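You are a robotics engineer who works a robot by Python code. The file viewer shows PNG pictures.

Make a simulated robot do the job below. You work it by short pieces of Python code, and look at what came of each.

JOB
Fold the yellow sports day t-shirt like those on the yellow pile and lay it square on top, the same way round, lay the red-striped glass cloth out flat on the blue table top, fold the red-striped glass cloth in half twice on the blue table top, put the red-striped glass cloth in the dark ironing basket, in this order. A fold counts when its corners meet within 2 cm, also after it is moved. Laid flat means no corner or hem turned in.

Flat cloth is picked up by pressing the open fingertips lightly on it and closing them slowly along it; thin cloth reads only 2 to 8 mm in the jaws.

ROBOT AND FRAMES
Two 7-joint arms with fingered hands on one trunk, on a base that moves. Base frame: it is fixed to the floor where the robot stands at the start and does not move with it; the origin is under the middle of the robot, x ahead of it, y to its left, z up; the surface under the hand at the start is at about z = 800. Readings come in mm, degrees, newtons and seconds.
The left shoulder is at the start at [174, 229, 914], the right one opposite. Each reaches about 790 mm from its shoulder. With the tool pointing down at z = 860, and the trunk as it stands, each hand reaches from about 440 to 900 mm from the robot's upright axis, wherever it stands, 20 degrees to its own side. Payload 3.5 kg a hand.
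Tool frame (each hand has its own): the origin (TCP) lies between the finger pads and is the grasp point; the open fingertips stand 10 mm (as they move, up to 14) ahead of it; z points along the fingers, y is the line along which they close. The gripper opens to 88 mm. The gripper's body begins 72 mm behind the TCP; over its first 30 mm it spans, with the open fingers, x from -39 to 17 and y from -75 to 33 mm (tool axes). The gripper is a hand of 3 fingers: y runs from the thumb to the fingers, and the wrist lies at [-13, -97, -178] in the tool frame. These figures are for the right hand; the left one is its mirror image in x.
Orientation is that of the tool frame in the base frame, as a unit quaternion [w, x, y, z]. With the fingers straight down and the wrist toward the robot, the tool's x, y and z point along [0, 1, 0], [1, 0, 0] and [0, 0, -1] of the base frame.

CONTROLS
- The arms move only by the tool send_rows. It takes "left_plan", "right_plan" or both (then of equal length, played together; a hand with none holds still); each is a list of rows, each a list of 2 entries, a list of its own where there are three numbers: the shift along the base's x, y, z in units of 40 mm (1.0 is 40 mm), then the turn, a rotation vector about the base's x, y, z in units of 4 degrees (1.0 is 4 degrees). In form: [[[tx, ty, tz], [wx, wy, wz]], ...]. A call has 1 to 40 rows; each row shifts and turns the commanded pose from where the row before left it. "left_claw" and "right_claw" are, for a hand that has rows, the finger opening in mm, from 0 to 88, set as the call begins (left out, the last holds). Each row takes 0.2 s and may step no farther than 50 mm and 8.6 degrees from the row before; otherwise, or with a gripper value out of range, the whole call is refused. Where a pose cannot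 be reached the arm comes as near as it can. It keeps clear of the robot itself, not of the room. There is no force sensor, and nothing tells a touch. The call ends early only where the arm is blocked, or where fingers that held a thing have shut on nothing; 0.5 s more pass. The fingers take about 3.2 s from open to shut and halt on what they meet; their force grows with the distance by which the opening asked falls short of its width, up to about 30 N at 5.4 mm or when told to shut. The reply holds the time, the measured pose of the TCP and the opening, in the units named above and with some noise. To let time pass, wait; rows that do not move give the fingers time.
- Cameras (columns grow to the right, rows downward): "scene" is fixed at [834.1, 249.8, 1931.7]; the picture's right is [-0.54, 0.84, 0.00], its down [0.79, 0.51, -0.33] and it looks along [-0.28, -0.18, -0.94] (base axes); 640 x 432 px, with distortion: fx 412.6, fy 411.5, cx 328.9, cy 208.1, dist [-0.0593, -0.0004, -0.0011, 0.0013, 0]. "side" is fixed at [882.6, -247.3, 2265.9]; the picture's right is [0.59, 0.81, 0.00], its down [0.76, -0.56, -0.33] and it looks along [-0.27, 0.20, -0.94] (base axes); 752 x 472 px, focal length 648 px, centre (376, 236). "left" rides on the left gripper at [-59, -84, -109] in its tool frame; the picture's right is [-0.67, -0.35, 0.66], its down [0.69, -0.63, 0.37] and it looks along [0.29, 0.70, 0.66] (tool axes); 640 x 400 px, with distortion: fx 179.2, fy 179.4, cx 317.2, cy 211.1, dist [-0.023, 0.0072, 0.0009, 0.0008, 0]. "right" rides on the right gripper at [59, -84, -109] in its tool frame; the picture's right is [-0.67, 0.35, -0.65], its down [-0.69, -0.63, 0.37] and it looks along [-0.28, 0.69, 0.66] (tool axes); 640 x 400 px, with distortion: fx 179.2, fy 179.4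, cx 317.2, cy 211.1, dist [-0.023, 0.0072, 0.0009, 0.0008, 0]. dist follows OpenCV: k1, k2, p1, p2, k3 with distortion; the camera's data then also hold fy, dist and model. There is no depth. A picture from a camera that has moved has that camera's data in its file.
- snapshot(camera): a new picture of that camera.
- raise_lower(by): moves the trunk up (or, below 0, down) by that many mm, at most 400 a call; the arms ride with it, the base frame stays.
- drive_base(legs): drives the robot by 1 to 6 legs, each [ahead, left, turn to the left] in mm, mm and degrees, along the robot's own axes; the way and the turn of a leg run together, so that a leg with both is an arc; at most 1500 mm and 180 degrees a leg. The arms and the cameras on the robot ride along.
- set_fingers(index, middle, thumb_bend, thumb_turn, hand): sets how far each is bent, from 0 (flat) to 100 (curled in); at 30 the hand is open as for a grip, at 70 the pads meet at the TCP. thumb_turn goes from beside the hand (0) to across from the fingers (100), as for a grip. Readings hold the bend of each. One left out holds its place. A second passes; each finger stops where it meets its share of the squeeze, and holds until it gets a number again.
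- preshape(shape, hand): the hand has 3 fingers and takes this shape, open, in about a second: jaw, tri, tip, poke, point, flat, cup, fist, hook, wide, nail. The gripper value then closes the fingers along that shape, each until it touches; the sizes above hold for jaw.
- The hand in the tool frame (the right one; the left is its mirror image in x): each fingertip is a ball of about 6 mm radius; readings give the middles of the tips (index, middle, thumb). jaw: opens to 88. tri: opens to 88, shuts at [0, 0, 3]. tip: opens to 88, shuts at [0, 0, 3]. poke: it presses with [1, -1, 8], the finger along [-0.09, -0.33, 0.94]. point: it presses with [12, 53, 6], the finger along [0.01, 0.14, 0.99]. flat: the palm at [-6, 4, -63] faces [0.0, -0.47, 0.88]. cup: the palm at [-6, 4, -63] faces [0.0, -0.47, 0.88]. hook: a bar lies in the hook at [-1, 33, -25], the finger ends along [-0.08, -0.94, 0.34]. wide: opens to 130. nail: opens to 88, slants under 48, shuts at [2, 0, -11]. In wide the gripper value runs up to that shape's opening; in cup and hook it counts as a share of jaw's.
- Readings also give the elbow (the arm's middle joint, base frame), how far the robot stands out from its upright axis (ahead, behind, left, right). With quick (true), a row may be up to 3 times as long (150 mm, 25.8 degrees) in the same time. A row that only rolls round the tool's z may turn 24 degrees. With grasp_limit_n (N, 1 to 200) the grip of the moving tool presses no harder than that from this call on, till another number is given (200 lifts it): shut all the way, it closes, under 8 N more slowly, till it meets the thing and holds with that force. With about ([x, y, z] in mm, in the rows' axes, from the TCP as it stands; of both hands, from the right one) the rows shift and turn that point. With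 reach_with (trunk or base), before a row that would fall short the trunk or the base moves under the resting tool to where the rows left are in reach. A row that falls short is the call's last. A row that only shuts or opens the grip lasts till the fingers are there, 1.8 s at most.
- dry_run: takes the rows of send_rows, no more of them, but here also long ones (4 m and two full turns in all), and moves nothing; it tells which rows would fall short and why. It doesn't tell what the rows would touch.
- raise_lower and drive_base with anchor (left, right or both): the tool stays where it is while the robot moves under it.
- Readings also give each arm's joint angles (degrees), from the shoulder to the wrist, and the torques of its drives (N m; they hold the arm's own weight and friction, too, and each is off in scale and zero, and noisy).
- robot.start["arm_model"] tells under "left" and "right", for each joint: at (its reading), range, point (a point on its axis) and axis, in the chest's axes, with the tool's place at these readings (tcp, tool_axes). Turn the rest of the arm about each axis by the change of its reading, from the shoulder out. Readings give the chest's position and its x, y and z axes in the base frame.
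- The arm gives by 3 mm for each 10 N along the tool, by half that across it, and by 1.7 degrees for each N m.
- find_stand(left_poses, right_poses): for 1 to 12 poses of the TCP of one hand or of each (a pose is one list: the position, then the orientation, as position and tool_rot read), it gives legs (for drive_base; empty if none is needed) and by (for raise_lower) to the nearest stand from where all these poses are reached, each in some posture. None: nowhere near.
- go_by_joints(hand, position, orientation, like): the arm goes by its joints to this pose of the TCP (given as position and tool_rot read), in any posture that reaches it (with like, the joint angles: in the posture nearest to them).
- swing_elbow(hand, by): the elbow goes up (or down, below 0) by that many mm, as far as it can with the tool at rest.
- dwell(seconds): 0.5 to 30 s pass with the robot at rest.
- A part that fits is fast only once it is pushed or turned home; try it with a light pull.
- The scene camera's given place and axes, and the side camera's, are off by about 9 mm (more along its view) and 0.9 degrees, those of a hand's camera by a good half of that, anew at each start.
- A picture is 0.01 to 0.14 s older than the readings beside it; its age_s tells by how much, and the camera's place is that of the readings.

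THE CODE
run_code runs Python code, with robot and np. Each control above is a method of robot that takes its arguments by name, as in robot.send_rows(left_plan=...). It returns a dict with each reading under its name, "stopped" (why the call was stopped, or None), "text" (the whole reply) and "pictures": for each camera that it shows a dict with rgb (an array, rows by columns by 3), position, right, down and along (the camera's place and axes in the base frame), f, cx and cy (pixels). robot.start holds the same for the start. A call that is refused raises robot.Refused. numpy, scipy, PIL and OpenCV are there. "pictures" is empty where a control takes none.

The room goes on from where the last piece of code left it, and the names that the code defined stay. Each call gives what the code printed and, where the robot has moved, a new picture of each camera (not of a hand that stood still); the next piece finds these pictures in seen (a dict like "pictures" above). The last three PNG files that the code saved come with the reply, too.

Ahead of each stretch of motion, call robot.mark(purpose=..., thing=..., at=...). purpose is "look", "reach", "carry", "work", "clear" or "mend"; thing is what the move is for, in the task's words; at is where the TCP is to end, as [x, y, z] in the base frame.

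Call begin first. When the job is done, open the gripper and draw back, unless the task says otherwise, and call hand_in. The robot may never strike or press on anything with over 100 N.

Request:
begin()

```text
The code runs in /workdir/runs/start0.
time: 0.0
left_position: [467.3, 267.3, 1091.9]
left_tool_rot: [0.0, 0.706, 0.708, -0.001]
left_finger_gap: 87.7
left_shape: jaw
left_bend: [30.0, 30.0, 30.0, 97.0]
left_fingertips: [[-4.3, 48.3, 1.7], [9.5, 50.9, 3.3], [0.3, -49.6, 1.0]]
left_joint angles: [163.1, 90.6, -68.4, 103.4, 164.4, -147.1, 110.3]
left_joint torques: [6.01, -4.05, 3.02, -2.34, -0.21, -0.1, 0.04]
left_elbow: [285.0, 465.0, 1068.0]
right_position: [480.1, -163.8, 1042.7]
right_tool_rot: [0.0, 0.707, 0.707, -0.001]
right_finger_gap: 87.7
right_shape: jaw
right_bend: [30.0, 30.0, 30.0, 97.0]
right_fingertips: [[5.2, 49.1, 2.3], [-9.3, 49.7, 3.1], [-0.4, -49.9, 0.7]]
right_joint angles: [157.8, 78.9, -67.8, 112.4, -125.6, 133.6, -159.7]
right_joint torques: [6.31, -1.13, 4.3, -3.21, -0.3, -0.28, 0.01]
right_elbow: [331.0, -424.0, 1085.0]
trunk travel left (down, up): [-14.0, 440.0]
robot x, y, heading: [-1.6, 2.7, -0.2]
stands out: [540.0, 250.0, 540.0, 490.0]
chest position: [120.8, 0.3, 901.7]
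chest axes: [[0.8726, -0.0002, -0.4884], [0.0, 1.0, -0.0003], [0.4884, 0.0003, 0.8726]]
at 0 s; pictures: scene, right, left, side
```

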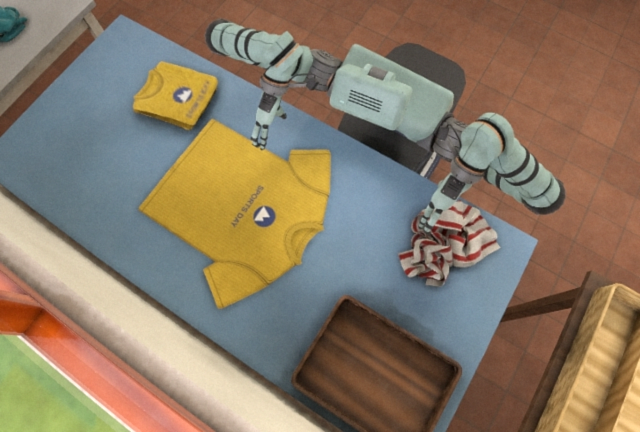

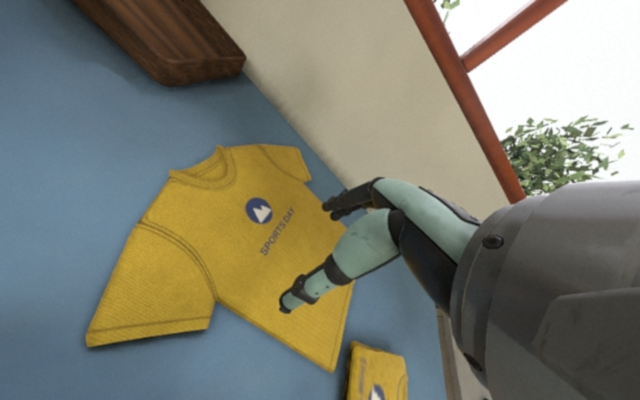

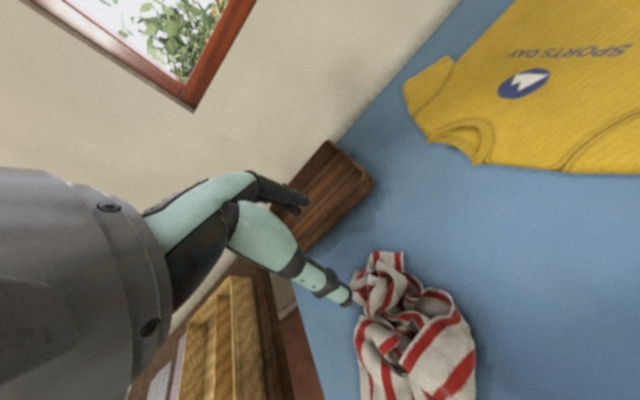

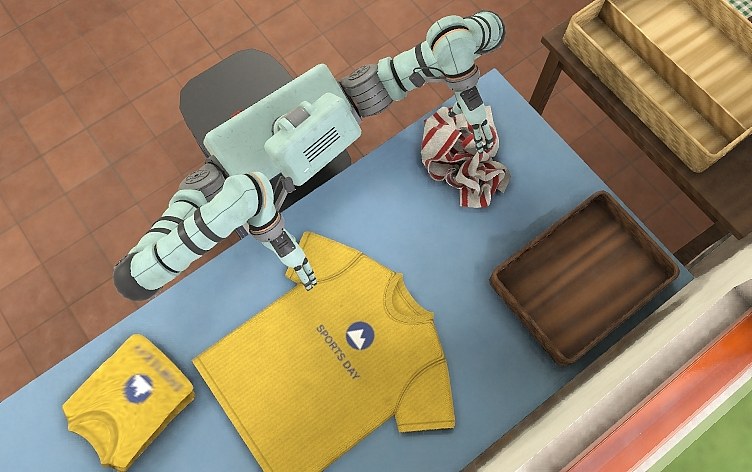

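```python
import numpy as np, cv2
from PIL import Image
print(robot.start.keys())
P=robot.start['pictures']
for k,v in P.items():
    print(k,{a:(b if a!='rgb' else b.shape) for a,b in v.items()})
print(robot.start['arm_model'])
print([m for m in dir(robot) if not m.startswith('_')])
```

```text
dict_keys(['stopped', 'text', 'time', 'left_position', 'left_tool_rot', 'left_finger_gap', 'left_shape', 'left_bend', 'left_fingertips', 'left_joint angles', 'left_joint torques', 'left_elbow', 'right_position', 'right_tool_rot', 'right_finger_gap', 'right_shape', 'right_bend', 'right_fingertips', 'right_joint angles', 'right_joint torques', 'right_elbow', 'trunk travel left (down, up)', 'robot x, y, heading', 'stands out', 'chest position', 'chest axes', 'pictures', 'arm_model'])
scene {'position': array([ 834.1,  249.8, 1931.7]), 'right': array([-0.5399,  0.8417,  0.    ]), 'down': array([ 0.7935,  0.509 , -0.3335]), 'along': array([-0.2807, -0.1801, -0.9427]), 'f': 412.6, 'cx': 328.9, 'cy': 208.1, 'fy': 411.5, 'dist': array([-0.0593, -0.0004, -0.0011,  0.0013,  0.    ]), 'model': 'radial', 'age_s': 0.039, 'rgb': (432, 640, 3)}
right {'position': array([ 396.6, -103.8, 1152.8]), 'right': array([ 0.3484, -0.6698,  0.6558]), 'down': array([-0.6309, -0.685 , -0.3645]), 'along': array([ 0.6933, -0.2868, -0.6612]), 'f': 179.2, 'cx': 317.2, 'cy': 211.1, 'fy': 179.4, 'dist': array([-0.023 ,  0.0072,  0.0009,  0.0008,  0.    ]), 'model': 'radial', 'age_s': 0.027, 'rgb': (400, 640, 3)}
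left {'position': array([ 383.5,  208.1, 1200.7]), 'right': array([-0.3485, -0.6707, -0.6547]), 'down': array([-0.6298,  0.6849, -0.3665]), 'along': array([ 0.6942,  0.2847, -0.6611]), 'f': 179.2, 'cx': 317.2, 'cy': 211.1, 'fy': 179.4, 'dist': array([-0.023 ,  0.0072,  0.0009,  0.0008,  0.    ]), 'model': 'radial', 'age_s': 0.048, 'rgb': (400, 640, 3)}
side {'position': array([ 882.6, -247.3, 2265.9]), 'right': array([0.5933, 0.805 , 0.    ]), 'down': array([ 0.7593, -0.5596, -0.3322]), 'along': array([-0.2674,  0.1971, -0.9432]), 'f': 648.4, 'cx': 376.0, 'cy': 236.0, 'age_s': 0.062, 'rgb': (472, 752, 3)}
{'left': {'at': [163.14, 90.57, -68.42, 103.41, 164.36, -147.08, 110.26], 'range': [[-66.0, 170.0], [-23.0, 147.0], [-147.0, 147.0], [2.0, 144.0], [-164.0, 164.0], [-164.0, 164.0], [-172.0, 172.0]], 'point': [[35.1, 172.7, -0.4], [40.7, 228.6, 36.9], [48.0, 304.0, 86.1], [62.0, 464.3, 225.3], [53.2, 418.6, 309.1], [31.1, 279.3, 442.9], [81.6, 279.3, 420.9]], 'axis': [[0.0016, -0.9553, -0.2958], [-0.9584, -0.0859, 0.2723], [-0.0801, -0.8344, -0.5453], [0.992, -0.1204, 0.0385], [0.1136, 0.7167, -0.688], [-0.7833, 0.2985, -0.5453], [-0.9168, -0.0005, 0.3994]], 'slides': [False, False, False, False, False, False, False], 'tcp': [203.0, 266.6, 335.7], 'tool_axes': [[-0.0009, 1.0, -0.001], [0.8707, 0.0013, 0.4919], [0.4919, -0.0004, -0.8707]]}, 'right': {'at': [157.83, 78.91, -67.77, 112.43, -125.57, 133.57, -159.71], 'range': [[-66.0, 170.0], [-23.0, 147.0], [-147.0, 147.0], [2.0, 144.0], [-164.0, 164.0], [-164.0, 164.0], [-172.0, 172.0]], 'point': [[35.2, -173.3, -0.5], [42.5, -229.4, 36.2], [58.4, -293.7, 97.6], [94.0, -424.0, 262.0], [88.1, -352.7, 326.0], [66.8, -177.0, 406.3], [117.2, -177.1, 384.3]], 'axis': [[-0.0013, -0.9554, 0.2953], [0.9279, -0.1113, -0.3559], [0.1754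, -0.7119, 0.68], [-0.9834, -0.1594, 0.0869], [-0.11, 0.9039, 0.4134], [0.3386, 0.812, -0.4754], [0.9165, -0.0004, -0.4001]], 'slides': [False, False, False, False, False, False, False], 'tcp': [238.5, -164.4, 299.0], 'tool_axes': [[0.0004, 1.0, -0.0001], [0.8711, -0.0003, 0.4911], [0.4911, -0.0003, -0.8711]]}}
['Refused', 'start']
at 0 s; pictures: none, as the robot has not moved
```

```python
from scipy.spatial.transform import Rotation as Rot
def proj(c,X):
    X=np.asarray(X,float); d=X-c['position']
    x=d@c['right']; y=d@c['down']; z=d@c['along']
    x=x/z; y=y/z
    if 'dist' in c:
        k1,k2,p1,p2,k3=c['dist']; r2=x*x+y*y
        s=1+k1*r2+k2*r2*r2+k3*r2**3
        x,y=x*s+2*p1*x*y+p2*(r2+2*x*x), y*s+p1*(r2+2*y*y)+2*p2*x*y
    u=c['f']*x+c['cx']; v=c.get('fy',c['f'])*y+c['cy']
    u=np.where(z>0,u,-1e4)
    return np.stack([u,v],-1)
def ray(c,u,v):
    K=np.array([[c['f'],0,c['cx']],[0,c.get('fy',c['f']),c['cy']],[0,0,1]])
    d=np.array(c.get('dist',np.zeros(5)),float)
    p=cv2.undistortPointsIter(np.array([[[u,v]]],float),K,d,None,None,(3,100,1e-9))[0,0]
    r=p[0]*c['right']+p[1]*c['down']+c['along']
    return r/np.linalg.norm(r)
def bp(c,u,v,z=800):
    r=ray(c,u,v); t=(z-c['position'][2])/r[2]
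    return c['position']+t*r
def tri(obs):
    A=np.zeros((3,3)); b=np.zeros(3)
    for c,u,v in obs:
        r=ray(c,u,v); M=np.eye(3)-np.outer(r,r); A+=M; b+=M@c['position']
    X=np.linalg.solve(A,b)
    return X,[float(np.linalg.norm(np.cross(X-c['position'],ray(c,u,v)))) for c,u,v in obs]
def ortho(c,x0,x1,y0,y1,z=800,s=1.0,grid=50):
    # picture: up = +x , left = +y
    xs=np.arange(x1,x0,-1/s); ys=np.arange(y1,y0,-1/s)
    Y,X=np.meshgrid(ys,xs)
    uv=proj(c,np.stack([X,Y,np.full_like(X,z)],-1)).astype(np.float32)
    im=cv2.remap(np.ascontiguousarray(c['rgb']),uv[...,0],uv[...,1],cv2.INTER_CUBIC)
    if grid:
        o=im.copy()
        for x in range(int(np.ceil(x0/grid))*grid,int(x1)+1,grid):
            r=int(round((x1-x)*s)); cv2.line(o,(0,r),(o.shape[1],r),(255,255,255),1)
        for y in range(int(np.ceil(y0/grid))*grid,int(y1)+1,grid):
            q=int(round((y1-y)*s)); cv2.line(o,(q,0),(q,o.shape[0]),(255,255,255),1)
        im=cv2.addWeighted(im,0.75,o,0.25,0)
        st=grid if grid*s>=45 else grid*2
        for x in range(int(np.ceil(x0/st))*st,int(x1)+1,st):
            cv2.putText(im,str(x),(2,int((x1-x)*s)-2),0,0.4,(0,255,255),1)
        for y in range(int(np.ceil(y0/st))*st,int(y1)+1,st):
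            cv2.putText(im,str(y),(int((y1-y)*s)+2,12),0,0.4,(0,255,255),1)
    return im
def save(im,n): Image.fromarray(im).save(n)
def crop(c,u0,v0,u1,v1,k=4):
    return cv2.resize(c['rgb'][v0:v1,u0:u1],None,fx=k,fy=k,interpolation=cv2.INTER_CUBIC)
save(ortho(P['scene'],150,1100,-900,700,s=0.9),'a.png')
save(ortho(P['side'],150,1100,-900,700,s=0.9),'b.png')
save(crop(P['side'],40,310,220,472,6),'c.png')
```

```text
at 0 s; pictures: a.png, b.png, c.png
```

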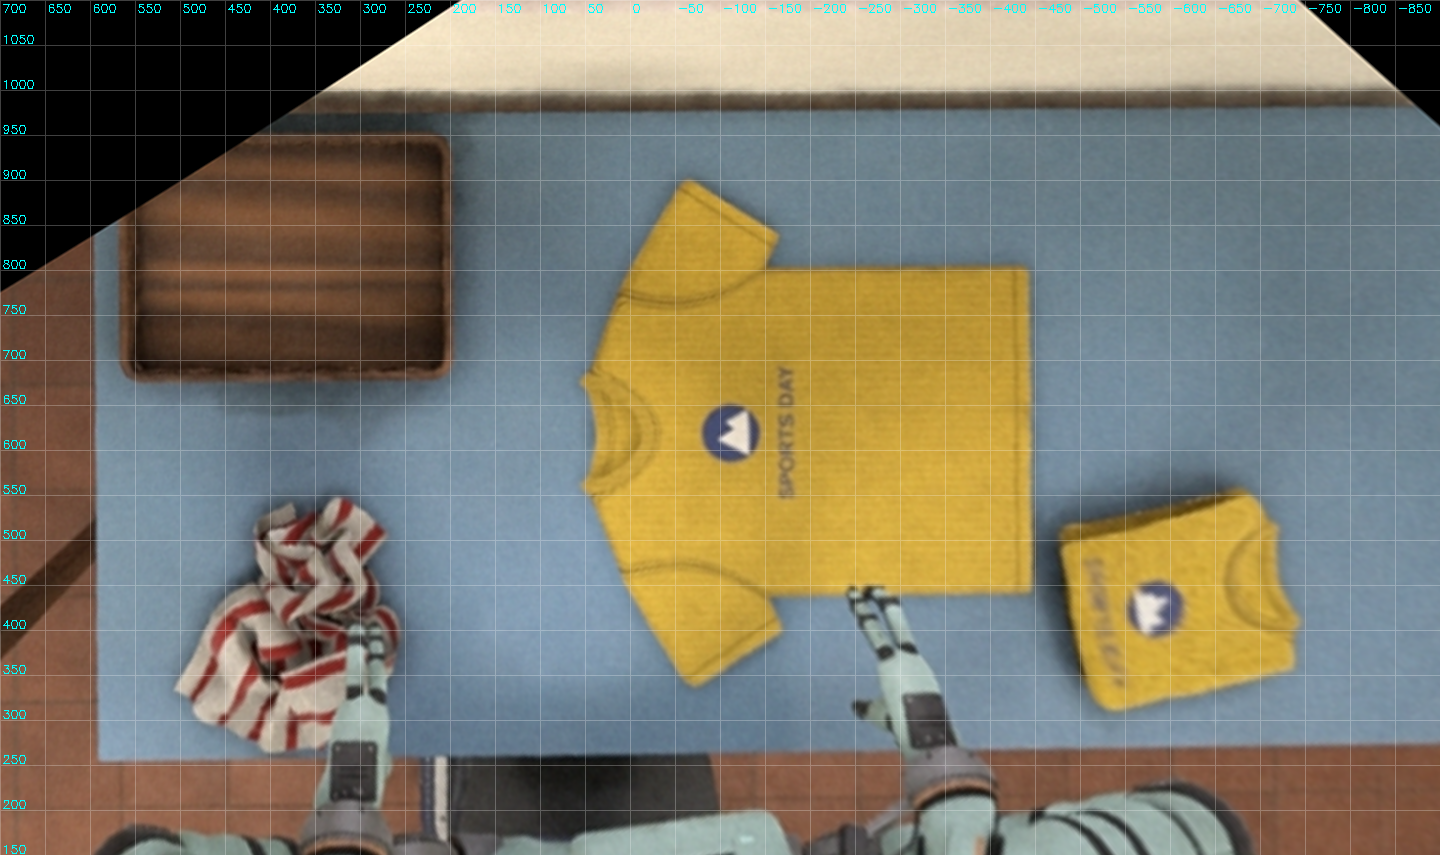

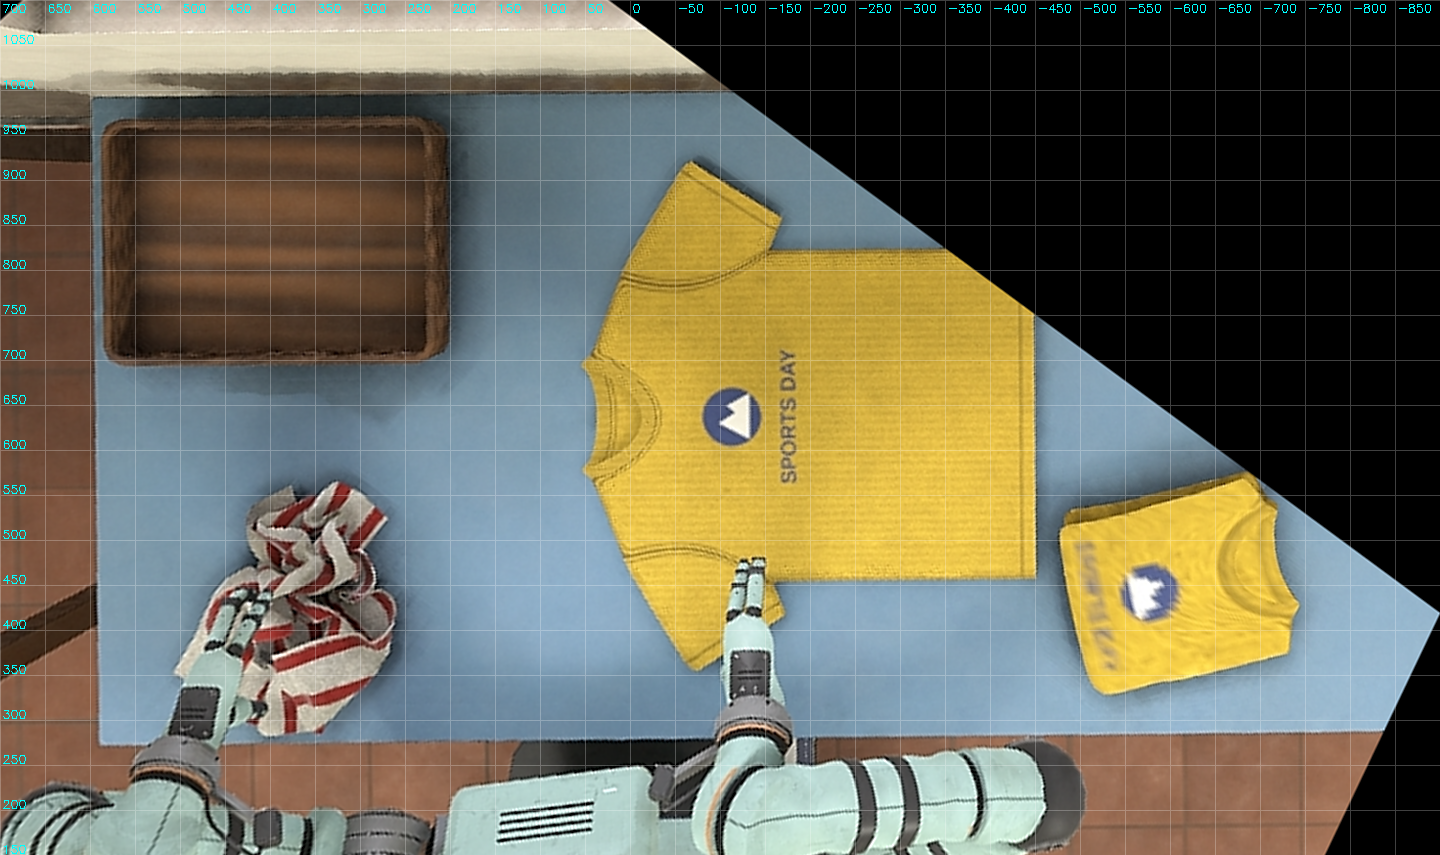

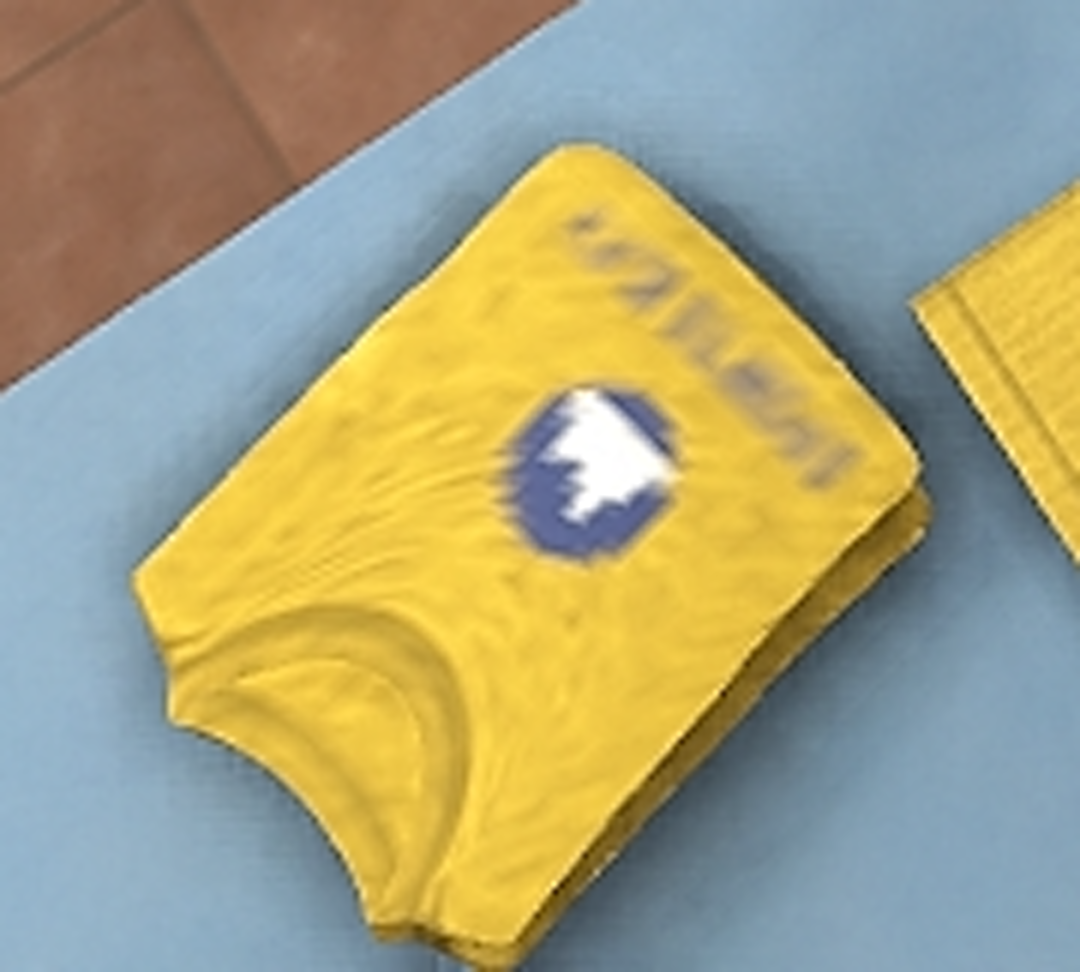

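```python
save(ortho(P['right'],250,1000,-800,300,s=1.2),'a.png')
save(ortho(P['left'],250,1000,-400,700,s=1.2),'b.png')
def tool2base(r,h,p):
    q=r[h+'_tool_rot']; R=Rot.from_quat([q[1],q[2],q[3],q[0]]).as_matrix()
    return np.array(r[h+'_position'])+np.asarray(p)@R.T
S=robot.start
tiles=[]
for cam in ['scene','side']:
    for h in ['left','right']:
        T=tool2base(S,h,S[h+'_fingertips']); uv=proj(P[cam],T); c0=uv.mean(0).astype(int)
        k=8; im=crop(P[cam],c0[0]-35,c0[1]-35,c0[0]+35,c0[1]+35,k)
        for p in uv:
            cv2.circle(im,tuple(((p-c0+35+0.5)*k).astype(int)),4,(255,0,255),-1)
        tiles.append(im); print(cam,h,c0-35,uv.round(1).tolist())
save(np.vstack([np.hstack(tiles[:2]),np.hstack(tiles[2:])]),'c.png')
```

```text
scene left [388 179] [[414.6, 224.3], [419.5, 228.8], [437.7, 189.5]]
scene right [225  99] [[255.2, 145.5], [250.4, 143.0], [276.7, 114.4]]
side left [429 102] [[471.8, 149.9], [477.8, 147.5], [443.3, 114.1]]
side right [258 235] [[305.3, 281.6], [299.4, 286.2], [274.8, 244.3]]
at 0 s; pictures: a.png, b.png, c.png
```

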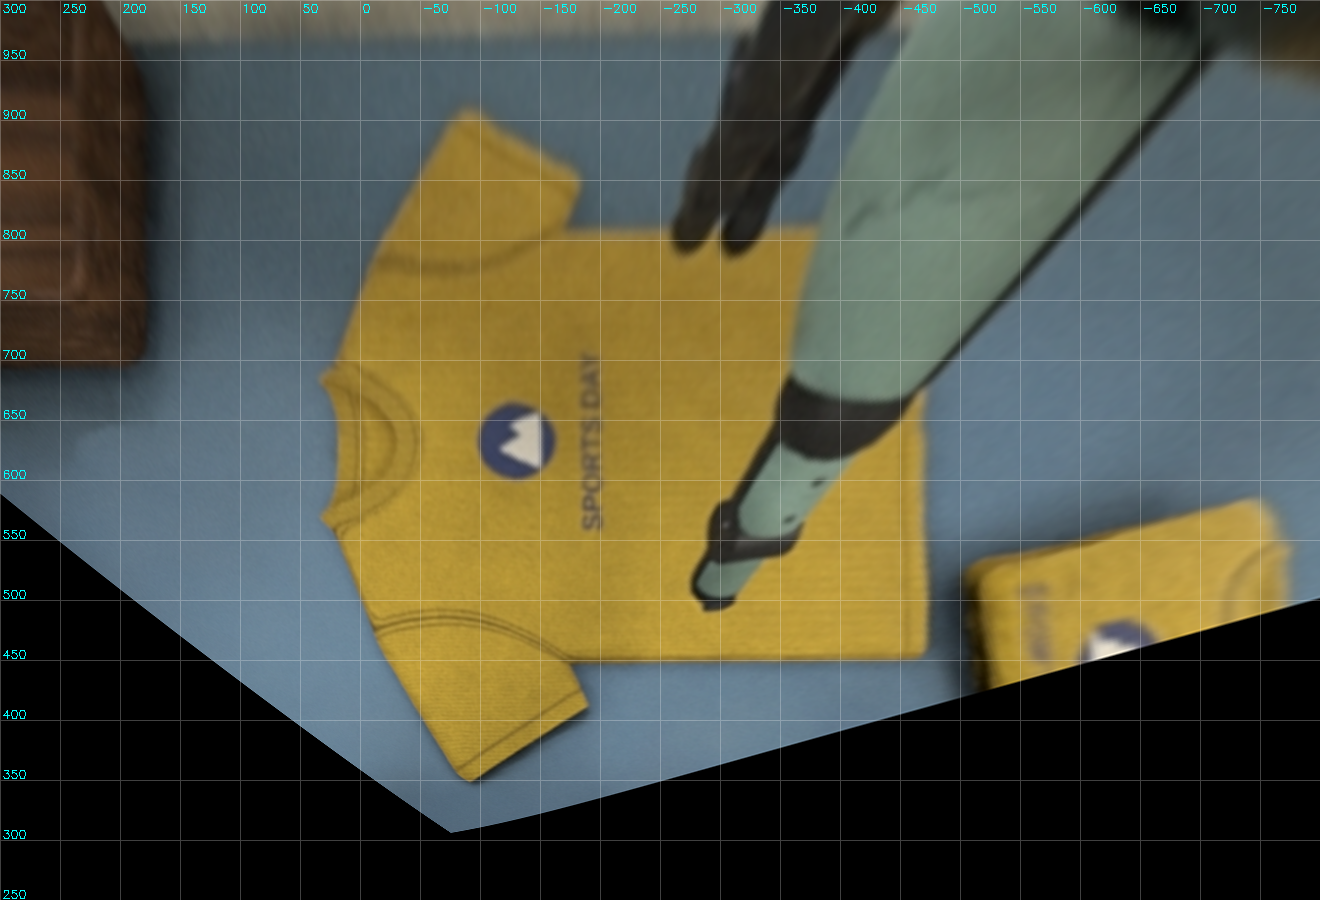

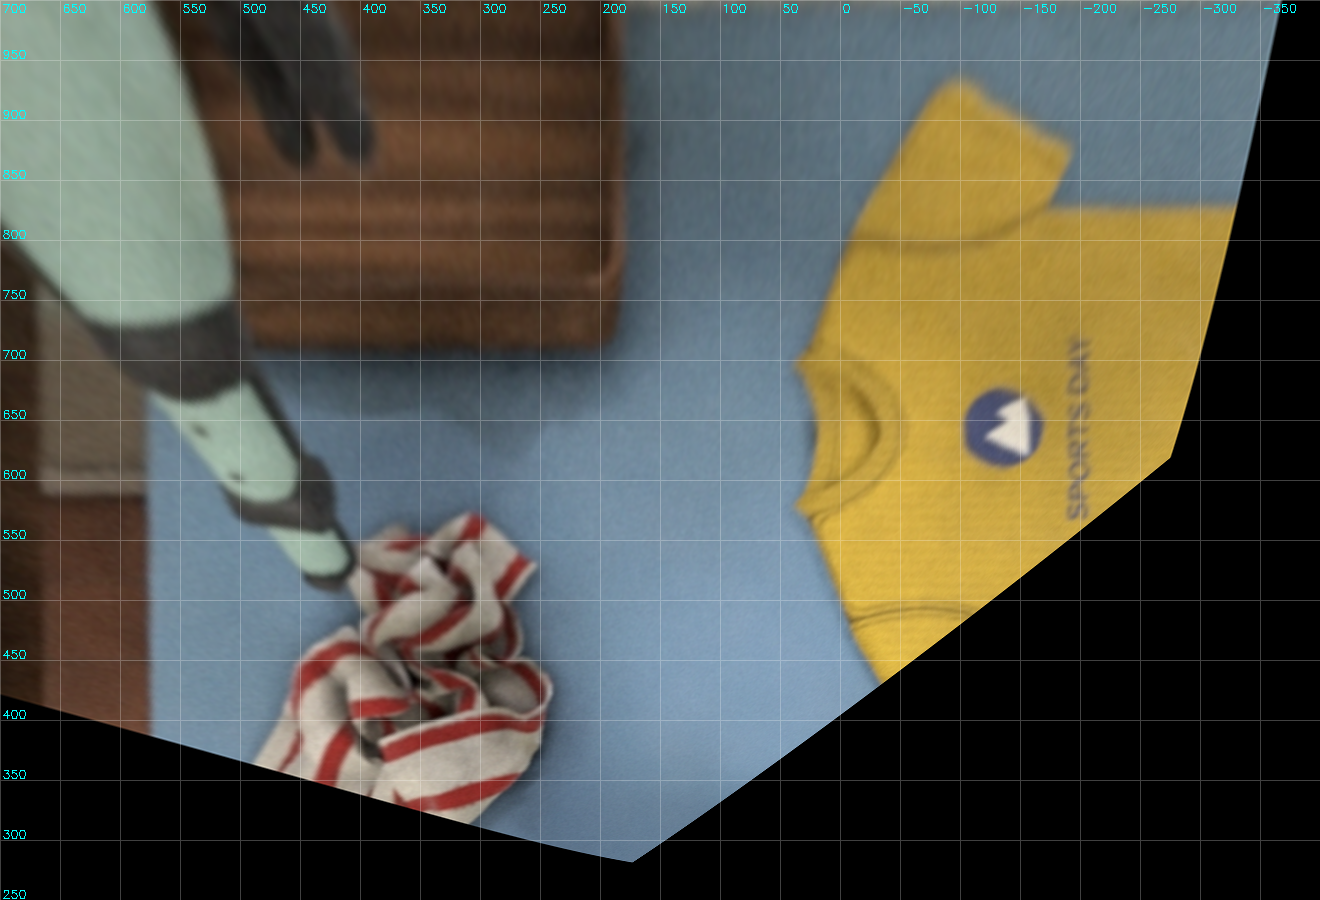

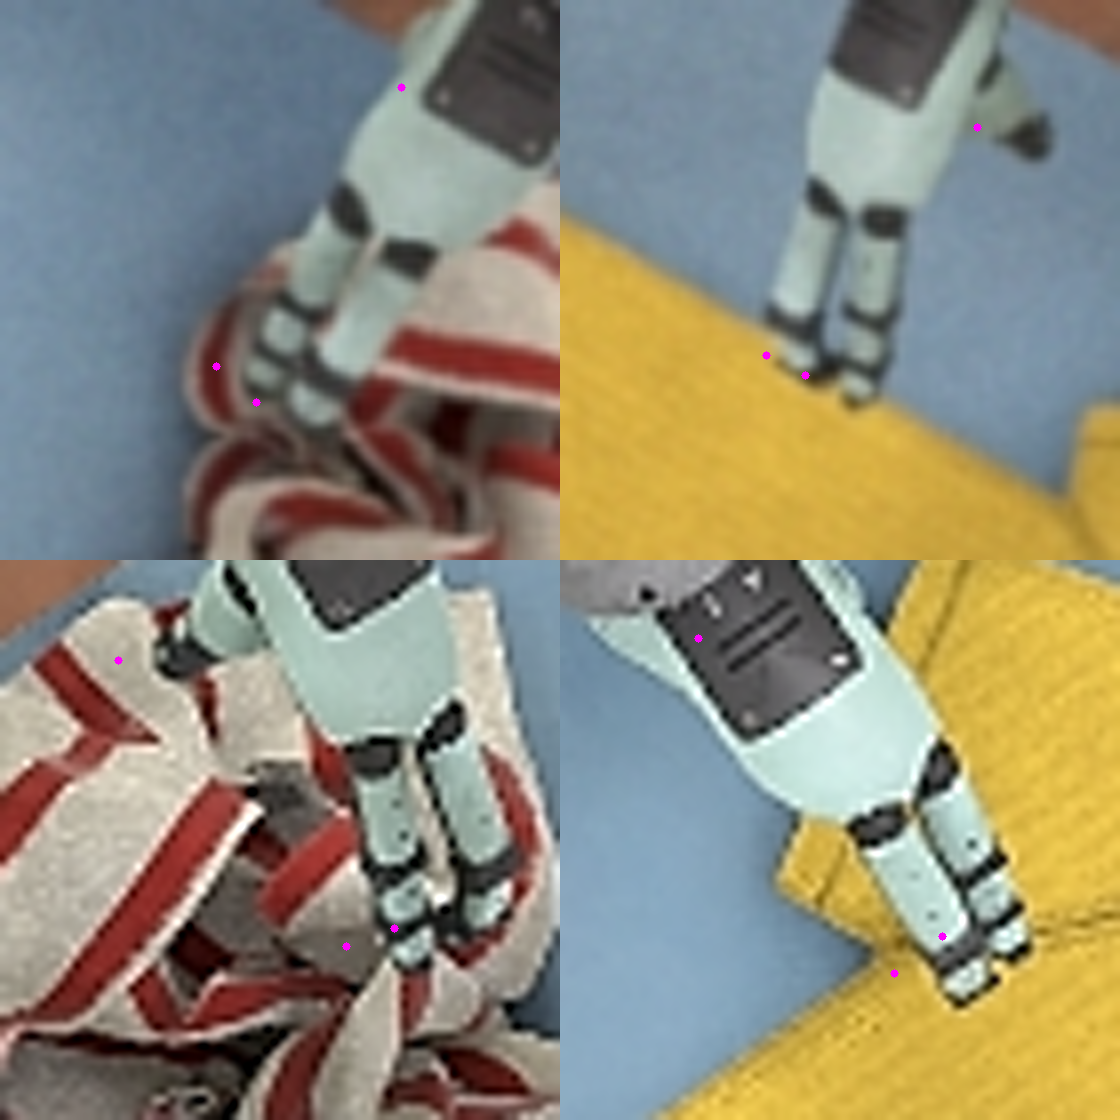

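```python
tiles=[]
for h,(u0,v0) in [('left',(250,170)),('right',(250,170))]:
    T=tool2base(S,h,S[h+'_fingertips']); uv=proj(P[h],T)
    k=5; im=crop(P[h],u0,v0,u0+140,v0+160,k)
    for p in uv: cv2.circle(im,tuple(((p-[u0,v0]+0.5)*k).astype(int)),3,(255,0,255),-1)
    tiles.append(im); print(uv)
save(np.hstack(tiles),'a.png')
save(crop(P['right'],320,320,440,400,8),'b.png')
save(crop(P['scene'],120,50,230,140,9),'c.png')
```

```text
[[306.7111123  206.14292153]
 [298.39964279 214.40581395]
 [348.92122434 304.71144585]]
[[326.20025751 206.0571352 ]
 [334.96834242 215.62967775]
 [285.23476539 305.99999142]]
at 0 s; pictures: a.png, b.png, c.png
```

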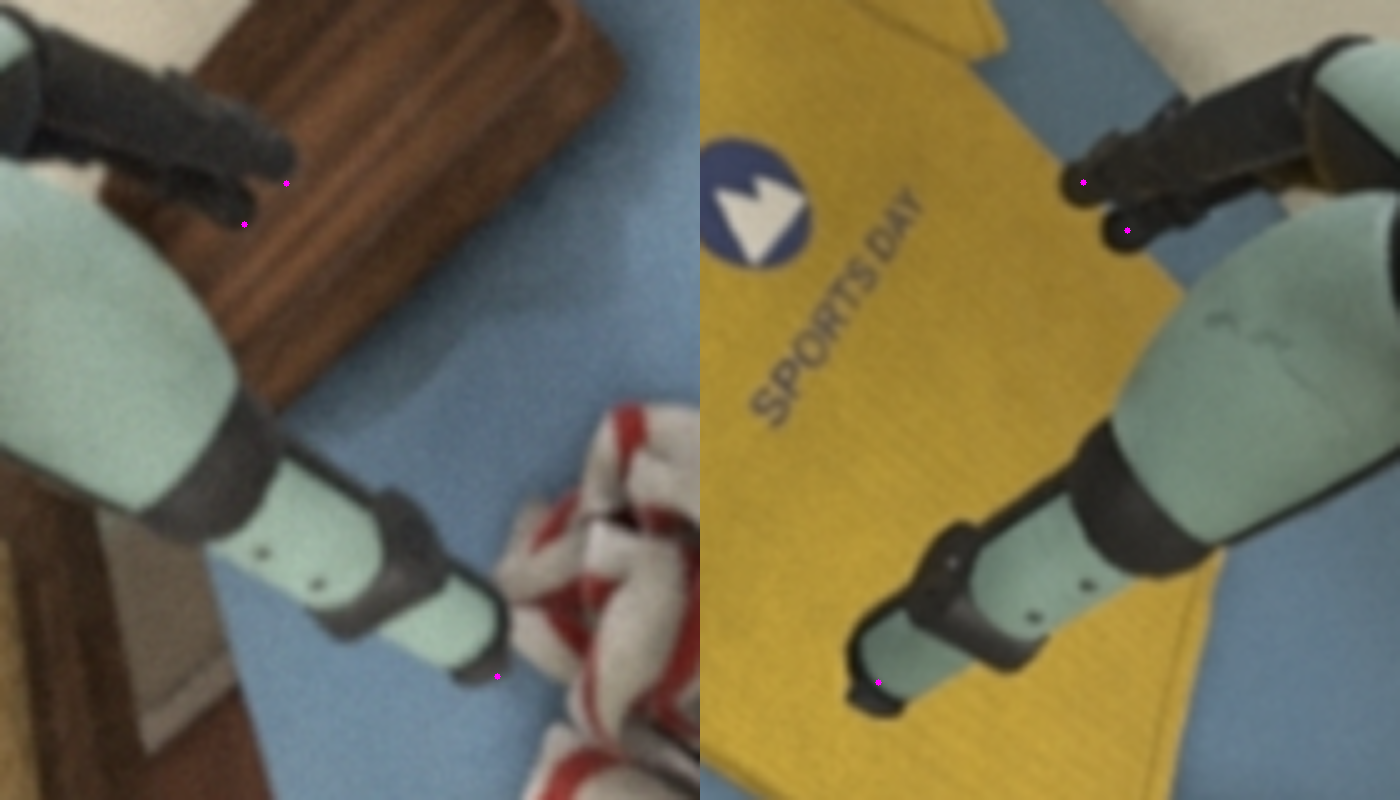

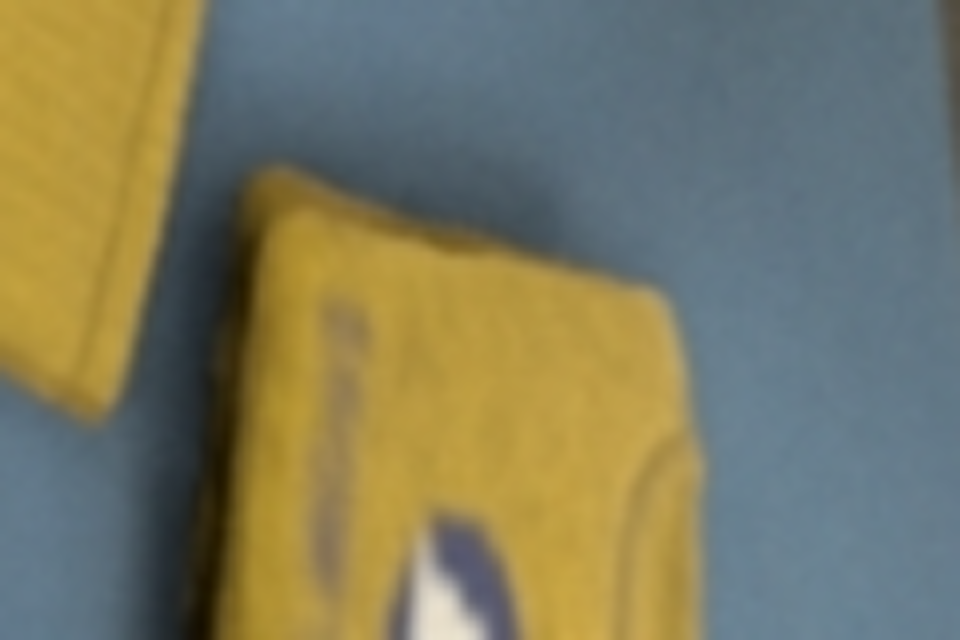

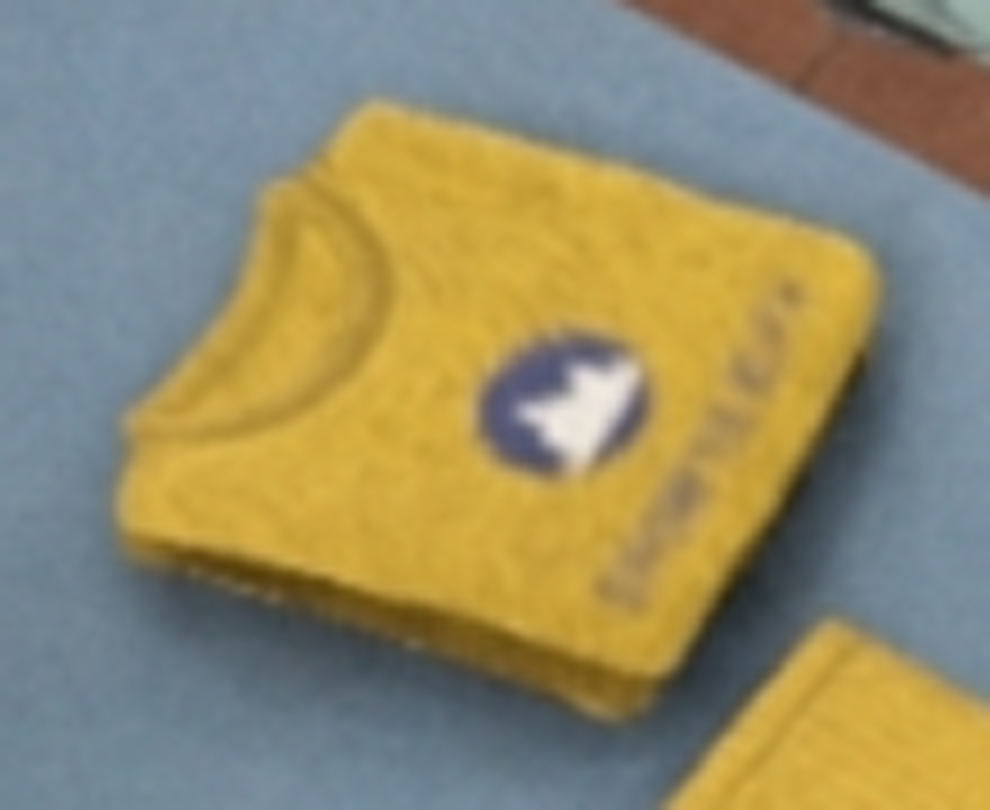

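```python
from scipy.optimize import least_squares
def o2px(c,col,row,x1,y1,s,z=800): return proj(c,[x1-row/s,y1-col/s,z])
def c2px(col,row,u0,v0,k): return np.array([u0+(col+0.5)/k-0.5,v0+(row+0.5)/k-0.5])
sc=dict(fst=(688,179),fsb=(779,236),fa=(767,268),fh=(1029,267),nh=(1032,592),na=(770,597),nsb=(783,631),nst=(692,687),logo=(731,433),cf=(580,381),cn=(581,485),tc=(99,760))
sd=dict(fst=(690,160),fsb=(782,217),fa=(769,251),nh=(1036,577),nsb=(786,615),nst=(695,672),logo=(732,417),cf=(581,365),cn=(583,470),tc=(100,745))
rt=dict(fst=(466,106),fsb=(582,178),fa=(567,230),nh=(927,657),na=(570,661),nsb=(589,707),nst=(470,783),logo=(517,441),cf=(319,379),cn=(320,517))
lf=dict(fst=(957,75),fsb=(1074,148),fa=(1050,208),logo=(1003,427),cf=(794,365),cn=(794,506))
OBS=[]
for cam,d,a in [('scene',sc,(1100,700,.9)),('side',sd,(1100,700,.9)),('right',rt,(1000,300,1.2)),('left',lf,(1000,700,1.2))]:
    for n,(cc,rr) in d.items(): OBS.append((cam,n,o2px(P[cam],cc,rr,*a),0.6))
for n,a,b in [('plogo',(590,472),(563,403)),('pA',(170,718),(265,188)),('pB',(372,930),(122,420)),('pS',(133,575),(372,100))]:
    OBS.append(('side',n,c2px(*a,40,310,6),0.7)); OBS.append(('scene',n,c2px(*b,120,50,9),0.7))
OBS.append(('right','pB',c2px(700,455,320,320,8),1.5))
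TL=tool2base(S,'left',S['left_fingertips']); TR=tool2base(S,'right',S['right_fingertips'])
KN=[('scene',TL[0],c2px(268,385,388,179,8),1.2),('scene',TL[1],c2px(312,418,388,179,8),1.2),
('scene',TR[0],c2px(298,392,225,99,8),1),('scene',TR[1],c2px(255,370,225,99,8),1),('scene',TR[2],c2px(472,142,225,99,8),1),
('side',TL[0],c2px(412,388,429,102,8),1.2),('side',TL[1],c2px(462,380,429,102,8),1.2),('side',TL[2],c2px(175,97,429,102,8),1.2),
('side',TR[0],c2px(448,385,258,235,8),1.2),('side',TR[1],c2px(402,425,258,235,8),1.2),
('left',TL[0],c2px(273,160,250,170,5),1),('left',TL[1],c2px(233,205,250,170,5),1),('left',TL[2],c2px(478,657,250,170,5),1.5),
('right',TR[0],c2px(385,184,250,170,5),1),('right',TR[1],c2px(427,230,250,170,5),1),('right',TR[2],c2px(178,688,250,170,5),1.5)]
cams=['scene','side','right','left']
def adj(c,p):
    c=dict(c); A=np.stack([c['right'],c['down'],c['along']],1)
    U,_,Vt=np.linalg.svd(A); A=U@Vt
    c['position']=c['position']+A@p[:3]
    A=A@Rot.from_rotvec(np.radians(p[3:6])).as_matrix()
    c['right'],c['down'],c['along']=A.T
    return c
names=sorted({o[1] for o in OBS})
X0=np.array([bp(P[[o for o in OBS if o[1]==n][0][0]],*[o for o in OBS if o[1]==n][0][2]) for n in names])
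def res(x):
    C={c:adj(P[c],x[6*i:6*i+6]) for i,c in enumerate(cams)}
    zt=x[24]; X=x[25:].reshape(-1,3); r=[]
    for cam,n,uv,sg in OBS: r+=list((proj(C[cam],X[names.index(n)])-uv)/sg)
    for cam,T,uv,sg in KN: r+=list((proj(C[cam],T)-uv)/sg)
    for i,c in enumerate(cams):
        f=1 if i<2 else 0.55
        r+=list(x[6*i:6*i+3]/(np.array([5,5,9])*f)); r+=list(x[6*i+3:6*i+6]/(0.6*f))
    for i,n in enumerate(names):
        if n[0]!='p': r.append((X[i,2]-zt-(0 if n=='tc' else 3))/1.0)
    r.append((zt-800)/10)
    return np.array(r)
sol=least_squares(res,np.r_[np.zeros(24),800,X0.ravel()])
CAL={c:sol.x[6*i:6*i+6] for i,c in enumerate(cams)}
print({c:v.round(2) for c,v in CAL.items()},sol.x[24],np.sqrt(np.mean(sol.fun**2)))
for n,X in zip(names,sol.x[25:].reshape(-1,3)): print(n,X.round(1))
cov=np.linalg.inv(sol.jac.T@sol.jac); print(np.sqrt(cov[24,24]))
def cal(pics): return {k:adj(v,CAL[k]) for k,v in pics.items()}
C0=cal(P)
zp=sol.x[25:].reshape(-1,3)[names.index('plogo'),2]
save(np.hstack([ortho(C0['side'],280,640,-800,-440,z=zp,s=2),ortho(C0['scene'],280,640,-800,-440,z=zp,s=2)]),'a.png')
save(ortho(C0['scene'],250,1000,-800,650,z=803,s=1),'b.png')
```

```text
{'scene': array([-3.42, -4.62, -2.89, -0.08, -0.68, -0.04]), 'side': array([-5.15, -2.31,  2.53, -0.08, -0.45, -0.01]), 'right': array([ 0.94, -0.79, -4.7 ,  0.2 , -0.37,  0.3 ]), 'left': array([ 0.94,  1.48, -0.63, -0.64,  0.64,  0.25])} 800.1276761727122 0.7047432305444081
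cf [683.6  40.6 802.4]
cn [568.   39.5 802.3]
fa [ 810.2 -167.3  802. ]
fh [ 813.4 -461.9  803.1]
fsb [ 848.8 -180.8  803.8]
fst [910.2 -82.  803.7]
logo [ 628.6 -126.8  804.2]
na [ 446.4 -170.8  803.3]
nh [ 450.  -464.9  803.3]
nsb [ 408.  -186.7  803.2]
nst [344.7 -87.  803.1]
pA [ 425.1 -750.2  820.7]
pB [ 531.5 -725.5  821.3]
pS [ 375.6 -735.4  828.6]
plogo [ 441.4 -584.4  829.8]
tc [262.  572.1 800.1]
1.9196312387711782
at 0 s; pictures: a.png, b.png
```

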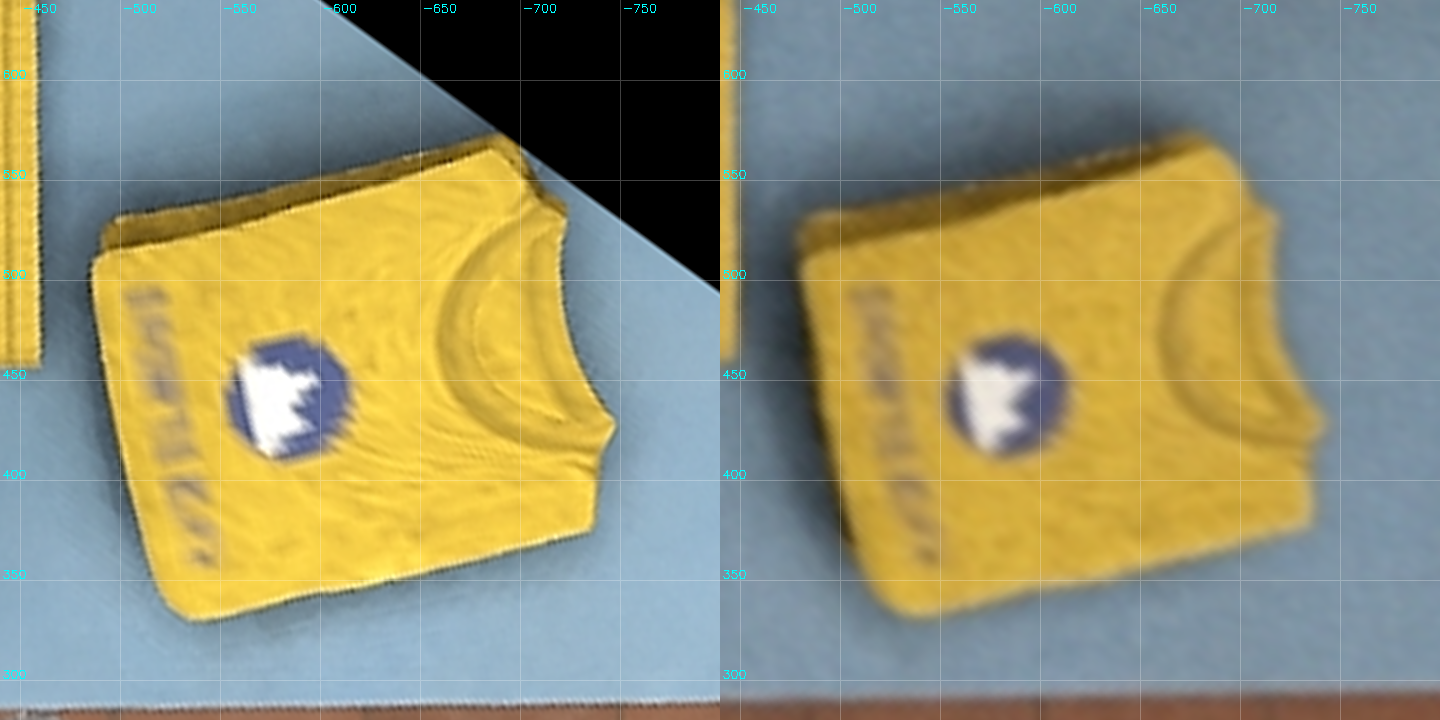

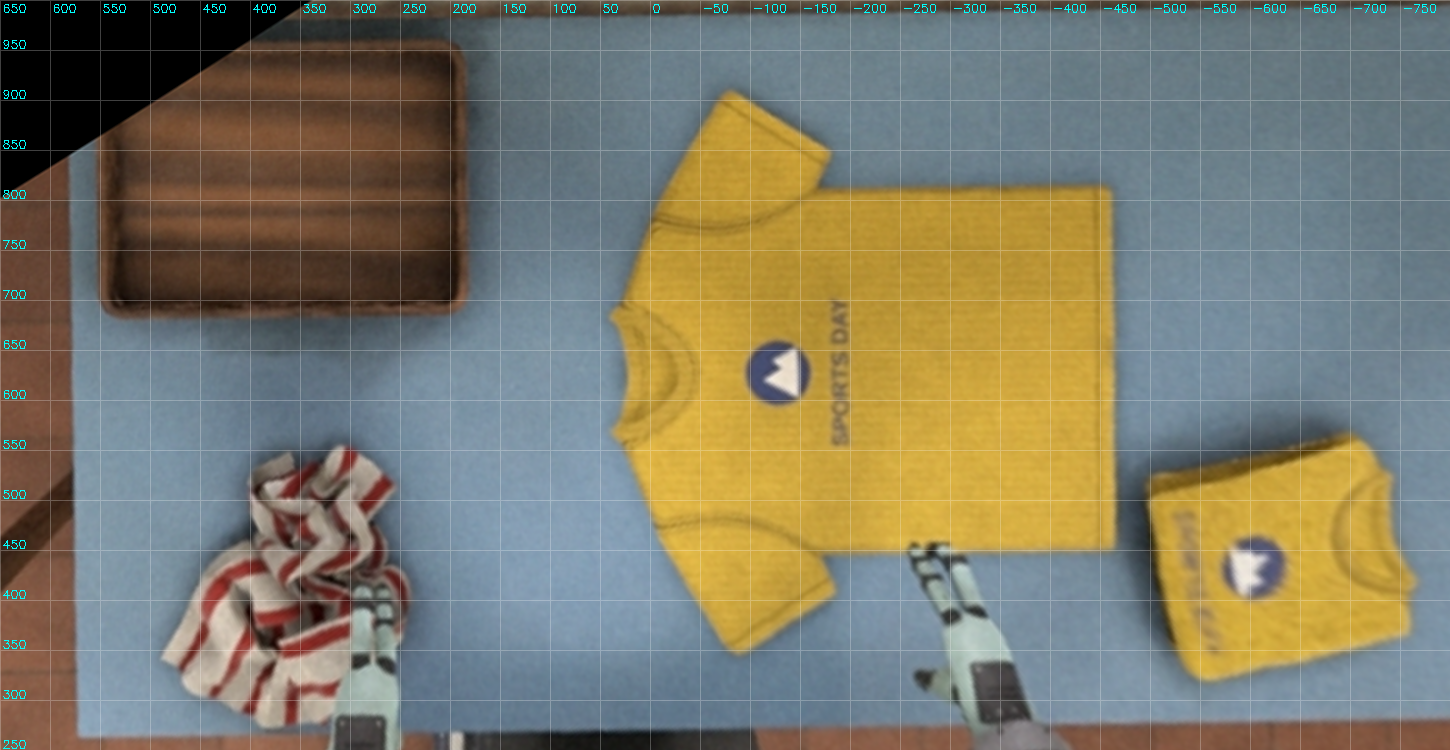

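```python
import time
from scipy.spatial.transform import Slerp
from scipy.interpolate import PchipInterpolator
R0=Rot.from_matrix(np.array([[0,1,0],[1,0,0],[0,0,-1]],float).T)
def ori(yaw=0,tilt=0,roll=0):
    return Rot.from_euler('z',yaw,degrees=True)*Rot.from_euler('y',-tilt,degrees=True)*Rot.from_euler('x',roll,degrees=True)*R0
def q2R(q): return Rot.from_quat([q[1],q[2],q[3],q[0]])
def R2q(R): q=R.as_quat(); return [float(q[3]),float(q[0]),float(q[1]),float(q[2])]
ST={'r':S}
CMD={}
def sync(r=None,hands=('left','right')):
    r=r or ST['r']; ST['r']=r
    for h in hands: CMD[h]=(np.array(r[h+'_position'],float),q2R(r[h+'_tool_rot']))
sync(S)
def rows_of(start,poses):
    p,R=start; out=[]
    for p2,R2 in poses:
        out.append([((np.asarray(p2)-p)/40).tolist(),(np.degrees((R2*R.inv()).as_rotvec())/4).tolist()])
        p,R=np.asarray(p2,float),R2
    return out
def curve(start,wps,n=None,step=35,astep=7,ease=True):
    # smooth path through waypoints (pos, rot or None)
    ps=[np.asarray(start[0],float)]; Rs=[start[1]]
    for w in wps:
        ps.append(np.asarray(w[0],float)); Rs.append(w[1] if w[1] is not None else Rs[-1])
    d=[max(np.linalg.norm(ps[i+1]-ps[i])/step,np.degrees((Rs[i+1]*Rs[i].inv()).magnitude())/astep,1e-3) for i in range(len(wps))]
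    t=np.r_[0,np.cumsum(d)]
    if n is None: return int(np.ceil(t[-1]*1.05+(1 if ease else 0)))
    f=PchipInterpolator(t,np.array(ps)); sl=Slerp(t,Rot.concatenate(Rs))
    w=np.ones(n)
    if ease and n>=4: w[0]=0.55; w[-1]=0.45
    s=np.clip(np.cumsum(w)/w.sum()*t[-1],0,t[-1])
    return [(f(x),sl(x)) for x in s]
def plan(left=None,right=None,step=35,astep=7,n=None,start=None,ease=True):
    start=start or CMD
    W={h:w for h,w in (('left',left),('right',right)) if w}
    n=n or max(curve(start[h],w,None,step,astep,ease) for h,w in W.items())
    return {h:curve(start[h],w,n,step,astep,ease) for h,w in W.items()}
def show(r):
    print('t',r.get('time'),'stopped:',r['stopped'],'base',r.get('robot x, y, heading'),'chest',r.get('chest position'))
    for h in ('left','right'):
        print(' ',h,r[h+'_position'],'cmd',CMD[h][0].round(1),'gap',r[h+'_finger_gap'],'tips',r[h+'_fingertips'],'J',r[h+'_joint angles'],'T',r[h+'_joint torques'])
def run(pl,quiet=False,**kw):
    n=len(next(iter(pl.values())))
    for i in range(0,n,40):
        a={h+'_plan':rows_of(CMD[h],v[i:i+40]) for h,v in pl.items()}
        r=robot.send_rows(**a,**kw); ST['r']=r
        for h,v in pl.items(): CMD[h]=(np.array(v[i:i+40][-1][0]),v[i:i+40][-1][1])
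        if r['stopped']:
            print(r['text']); sync(r,list(pl)); break
    if not quiet: show(r)
    return r
def dry(left=None,right=None,**kw):
    a={}
    for h,w in (('left',left),('right',right)):
        if w: a[h+'_plan']=rows_of(CMD[h],[(np.array(p,float),R) for p,R in w])
    r=robot.dry_run(**a,**kw); print(r['text']); return r
D=ori()
for name,xs in [('opt1',[(533,812),(520,1000),(420,1195),(600,1000),(790,815)]),('opt2',[(722,812),(740,1000),(800,1195),(620,1000),(430,815)])]:
    print(name); dry(left=[((x,218,z),D) for x,z in xs],right=[((x,-218,z),D) for x,z in xs])
```

```text
opt1
left hand would fall short: row 3, 4 (row 3: joint 1, 5 at its end (1 is at the shoulder); short by 94.0 mm and 0.0 degrees; another posture of the arm reaches the last pose; with reach_with the robot looks for a place from which the rows are in reach)
right hand would fall short: row 3, 4 (row 3: joint 1, 7 at its end (1 is at the shoulder); short by 125.0 mm and 0.0 degrees; another posture of the arm reaches the last pose; with reach_with the robot looks for a place from which the rows are in reach)
left fingertips at the last pose, as now bent (base frame): [[837.0, 213.0, 815.0], [839.0, 227.0, 814.0], [738.0, 218.0, 816.0]]
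right fingertips at the last pose, as now bent (base frame): [[838.0, -213.0, 814.0], [839.0, -227.0, 813.0], [739.0, -218.0, 815.0]]
opt2
left hand would fall short: row 3, 4, 5 (row 3: the arm is stretched; short by 134.0 mm and 0.0 degrees; the last pose is in reach with the trunk moved by 100.0 mm; with reach_with the robot looks for a place from which the rows are in reach)
right hand would fall short: row 2, 3, 4, 5 (row 2: joint 7 at its end (1 is at the shoulder); short by 10.0 mm and 0.0 degrees; the last pose is in reach with the trunk moved by 100.0 mm; with reach_with the robot looks for a place from which the rows are in reach)
left fingertips at the last pose, as now bent (base frame): [[477.0, 213.0, 815.0], [479.0, 227.0, 814.0], [378.0, 218.0, 816.0]]
right fingertips at the last pose, as now bent (base frame): [[478.0, -213.0, 814.0], [479.0, -227.0, 813.0], [379.0, -218.0, 815.0]]
at 0 s; pictures: scene, side
```

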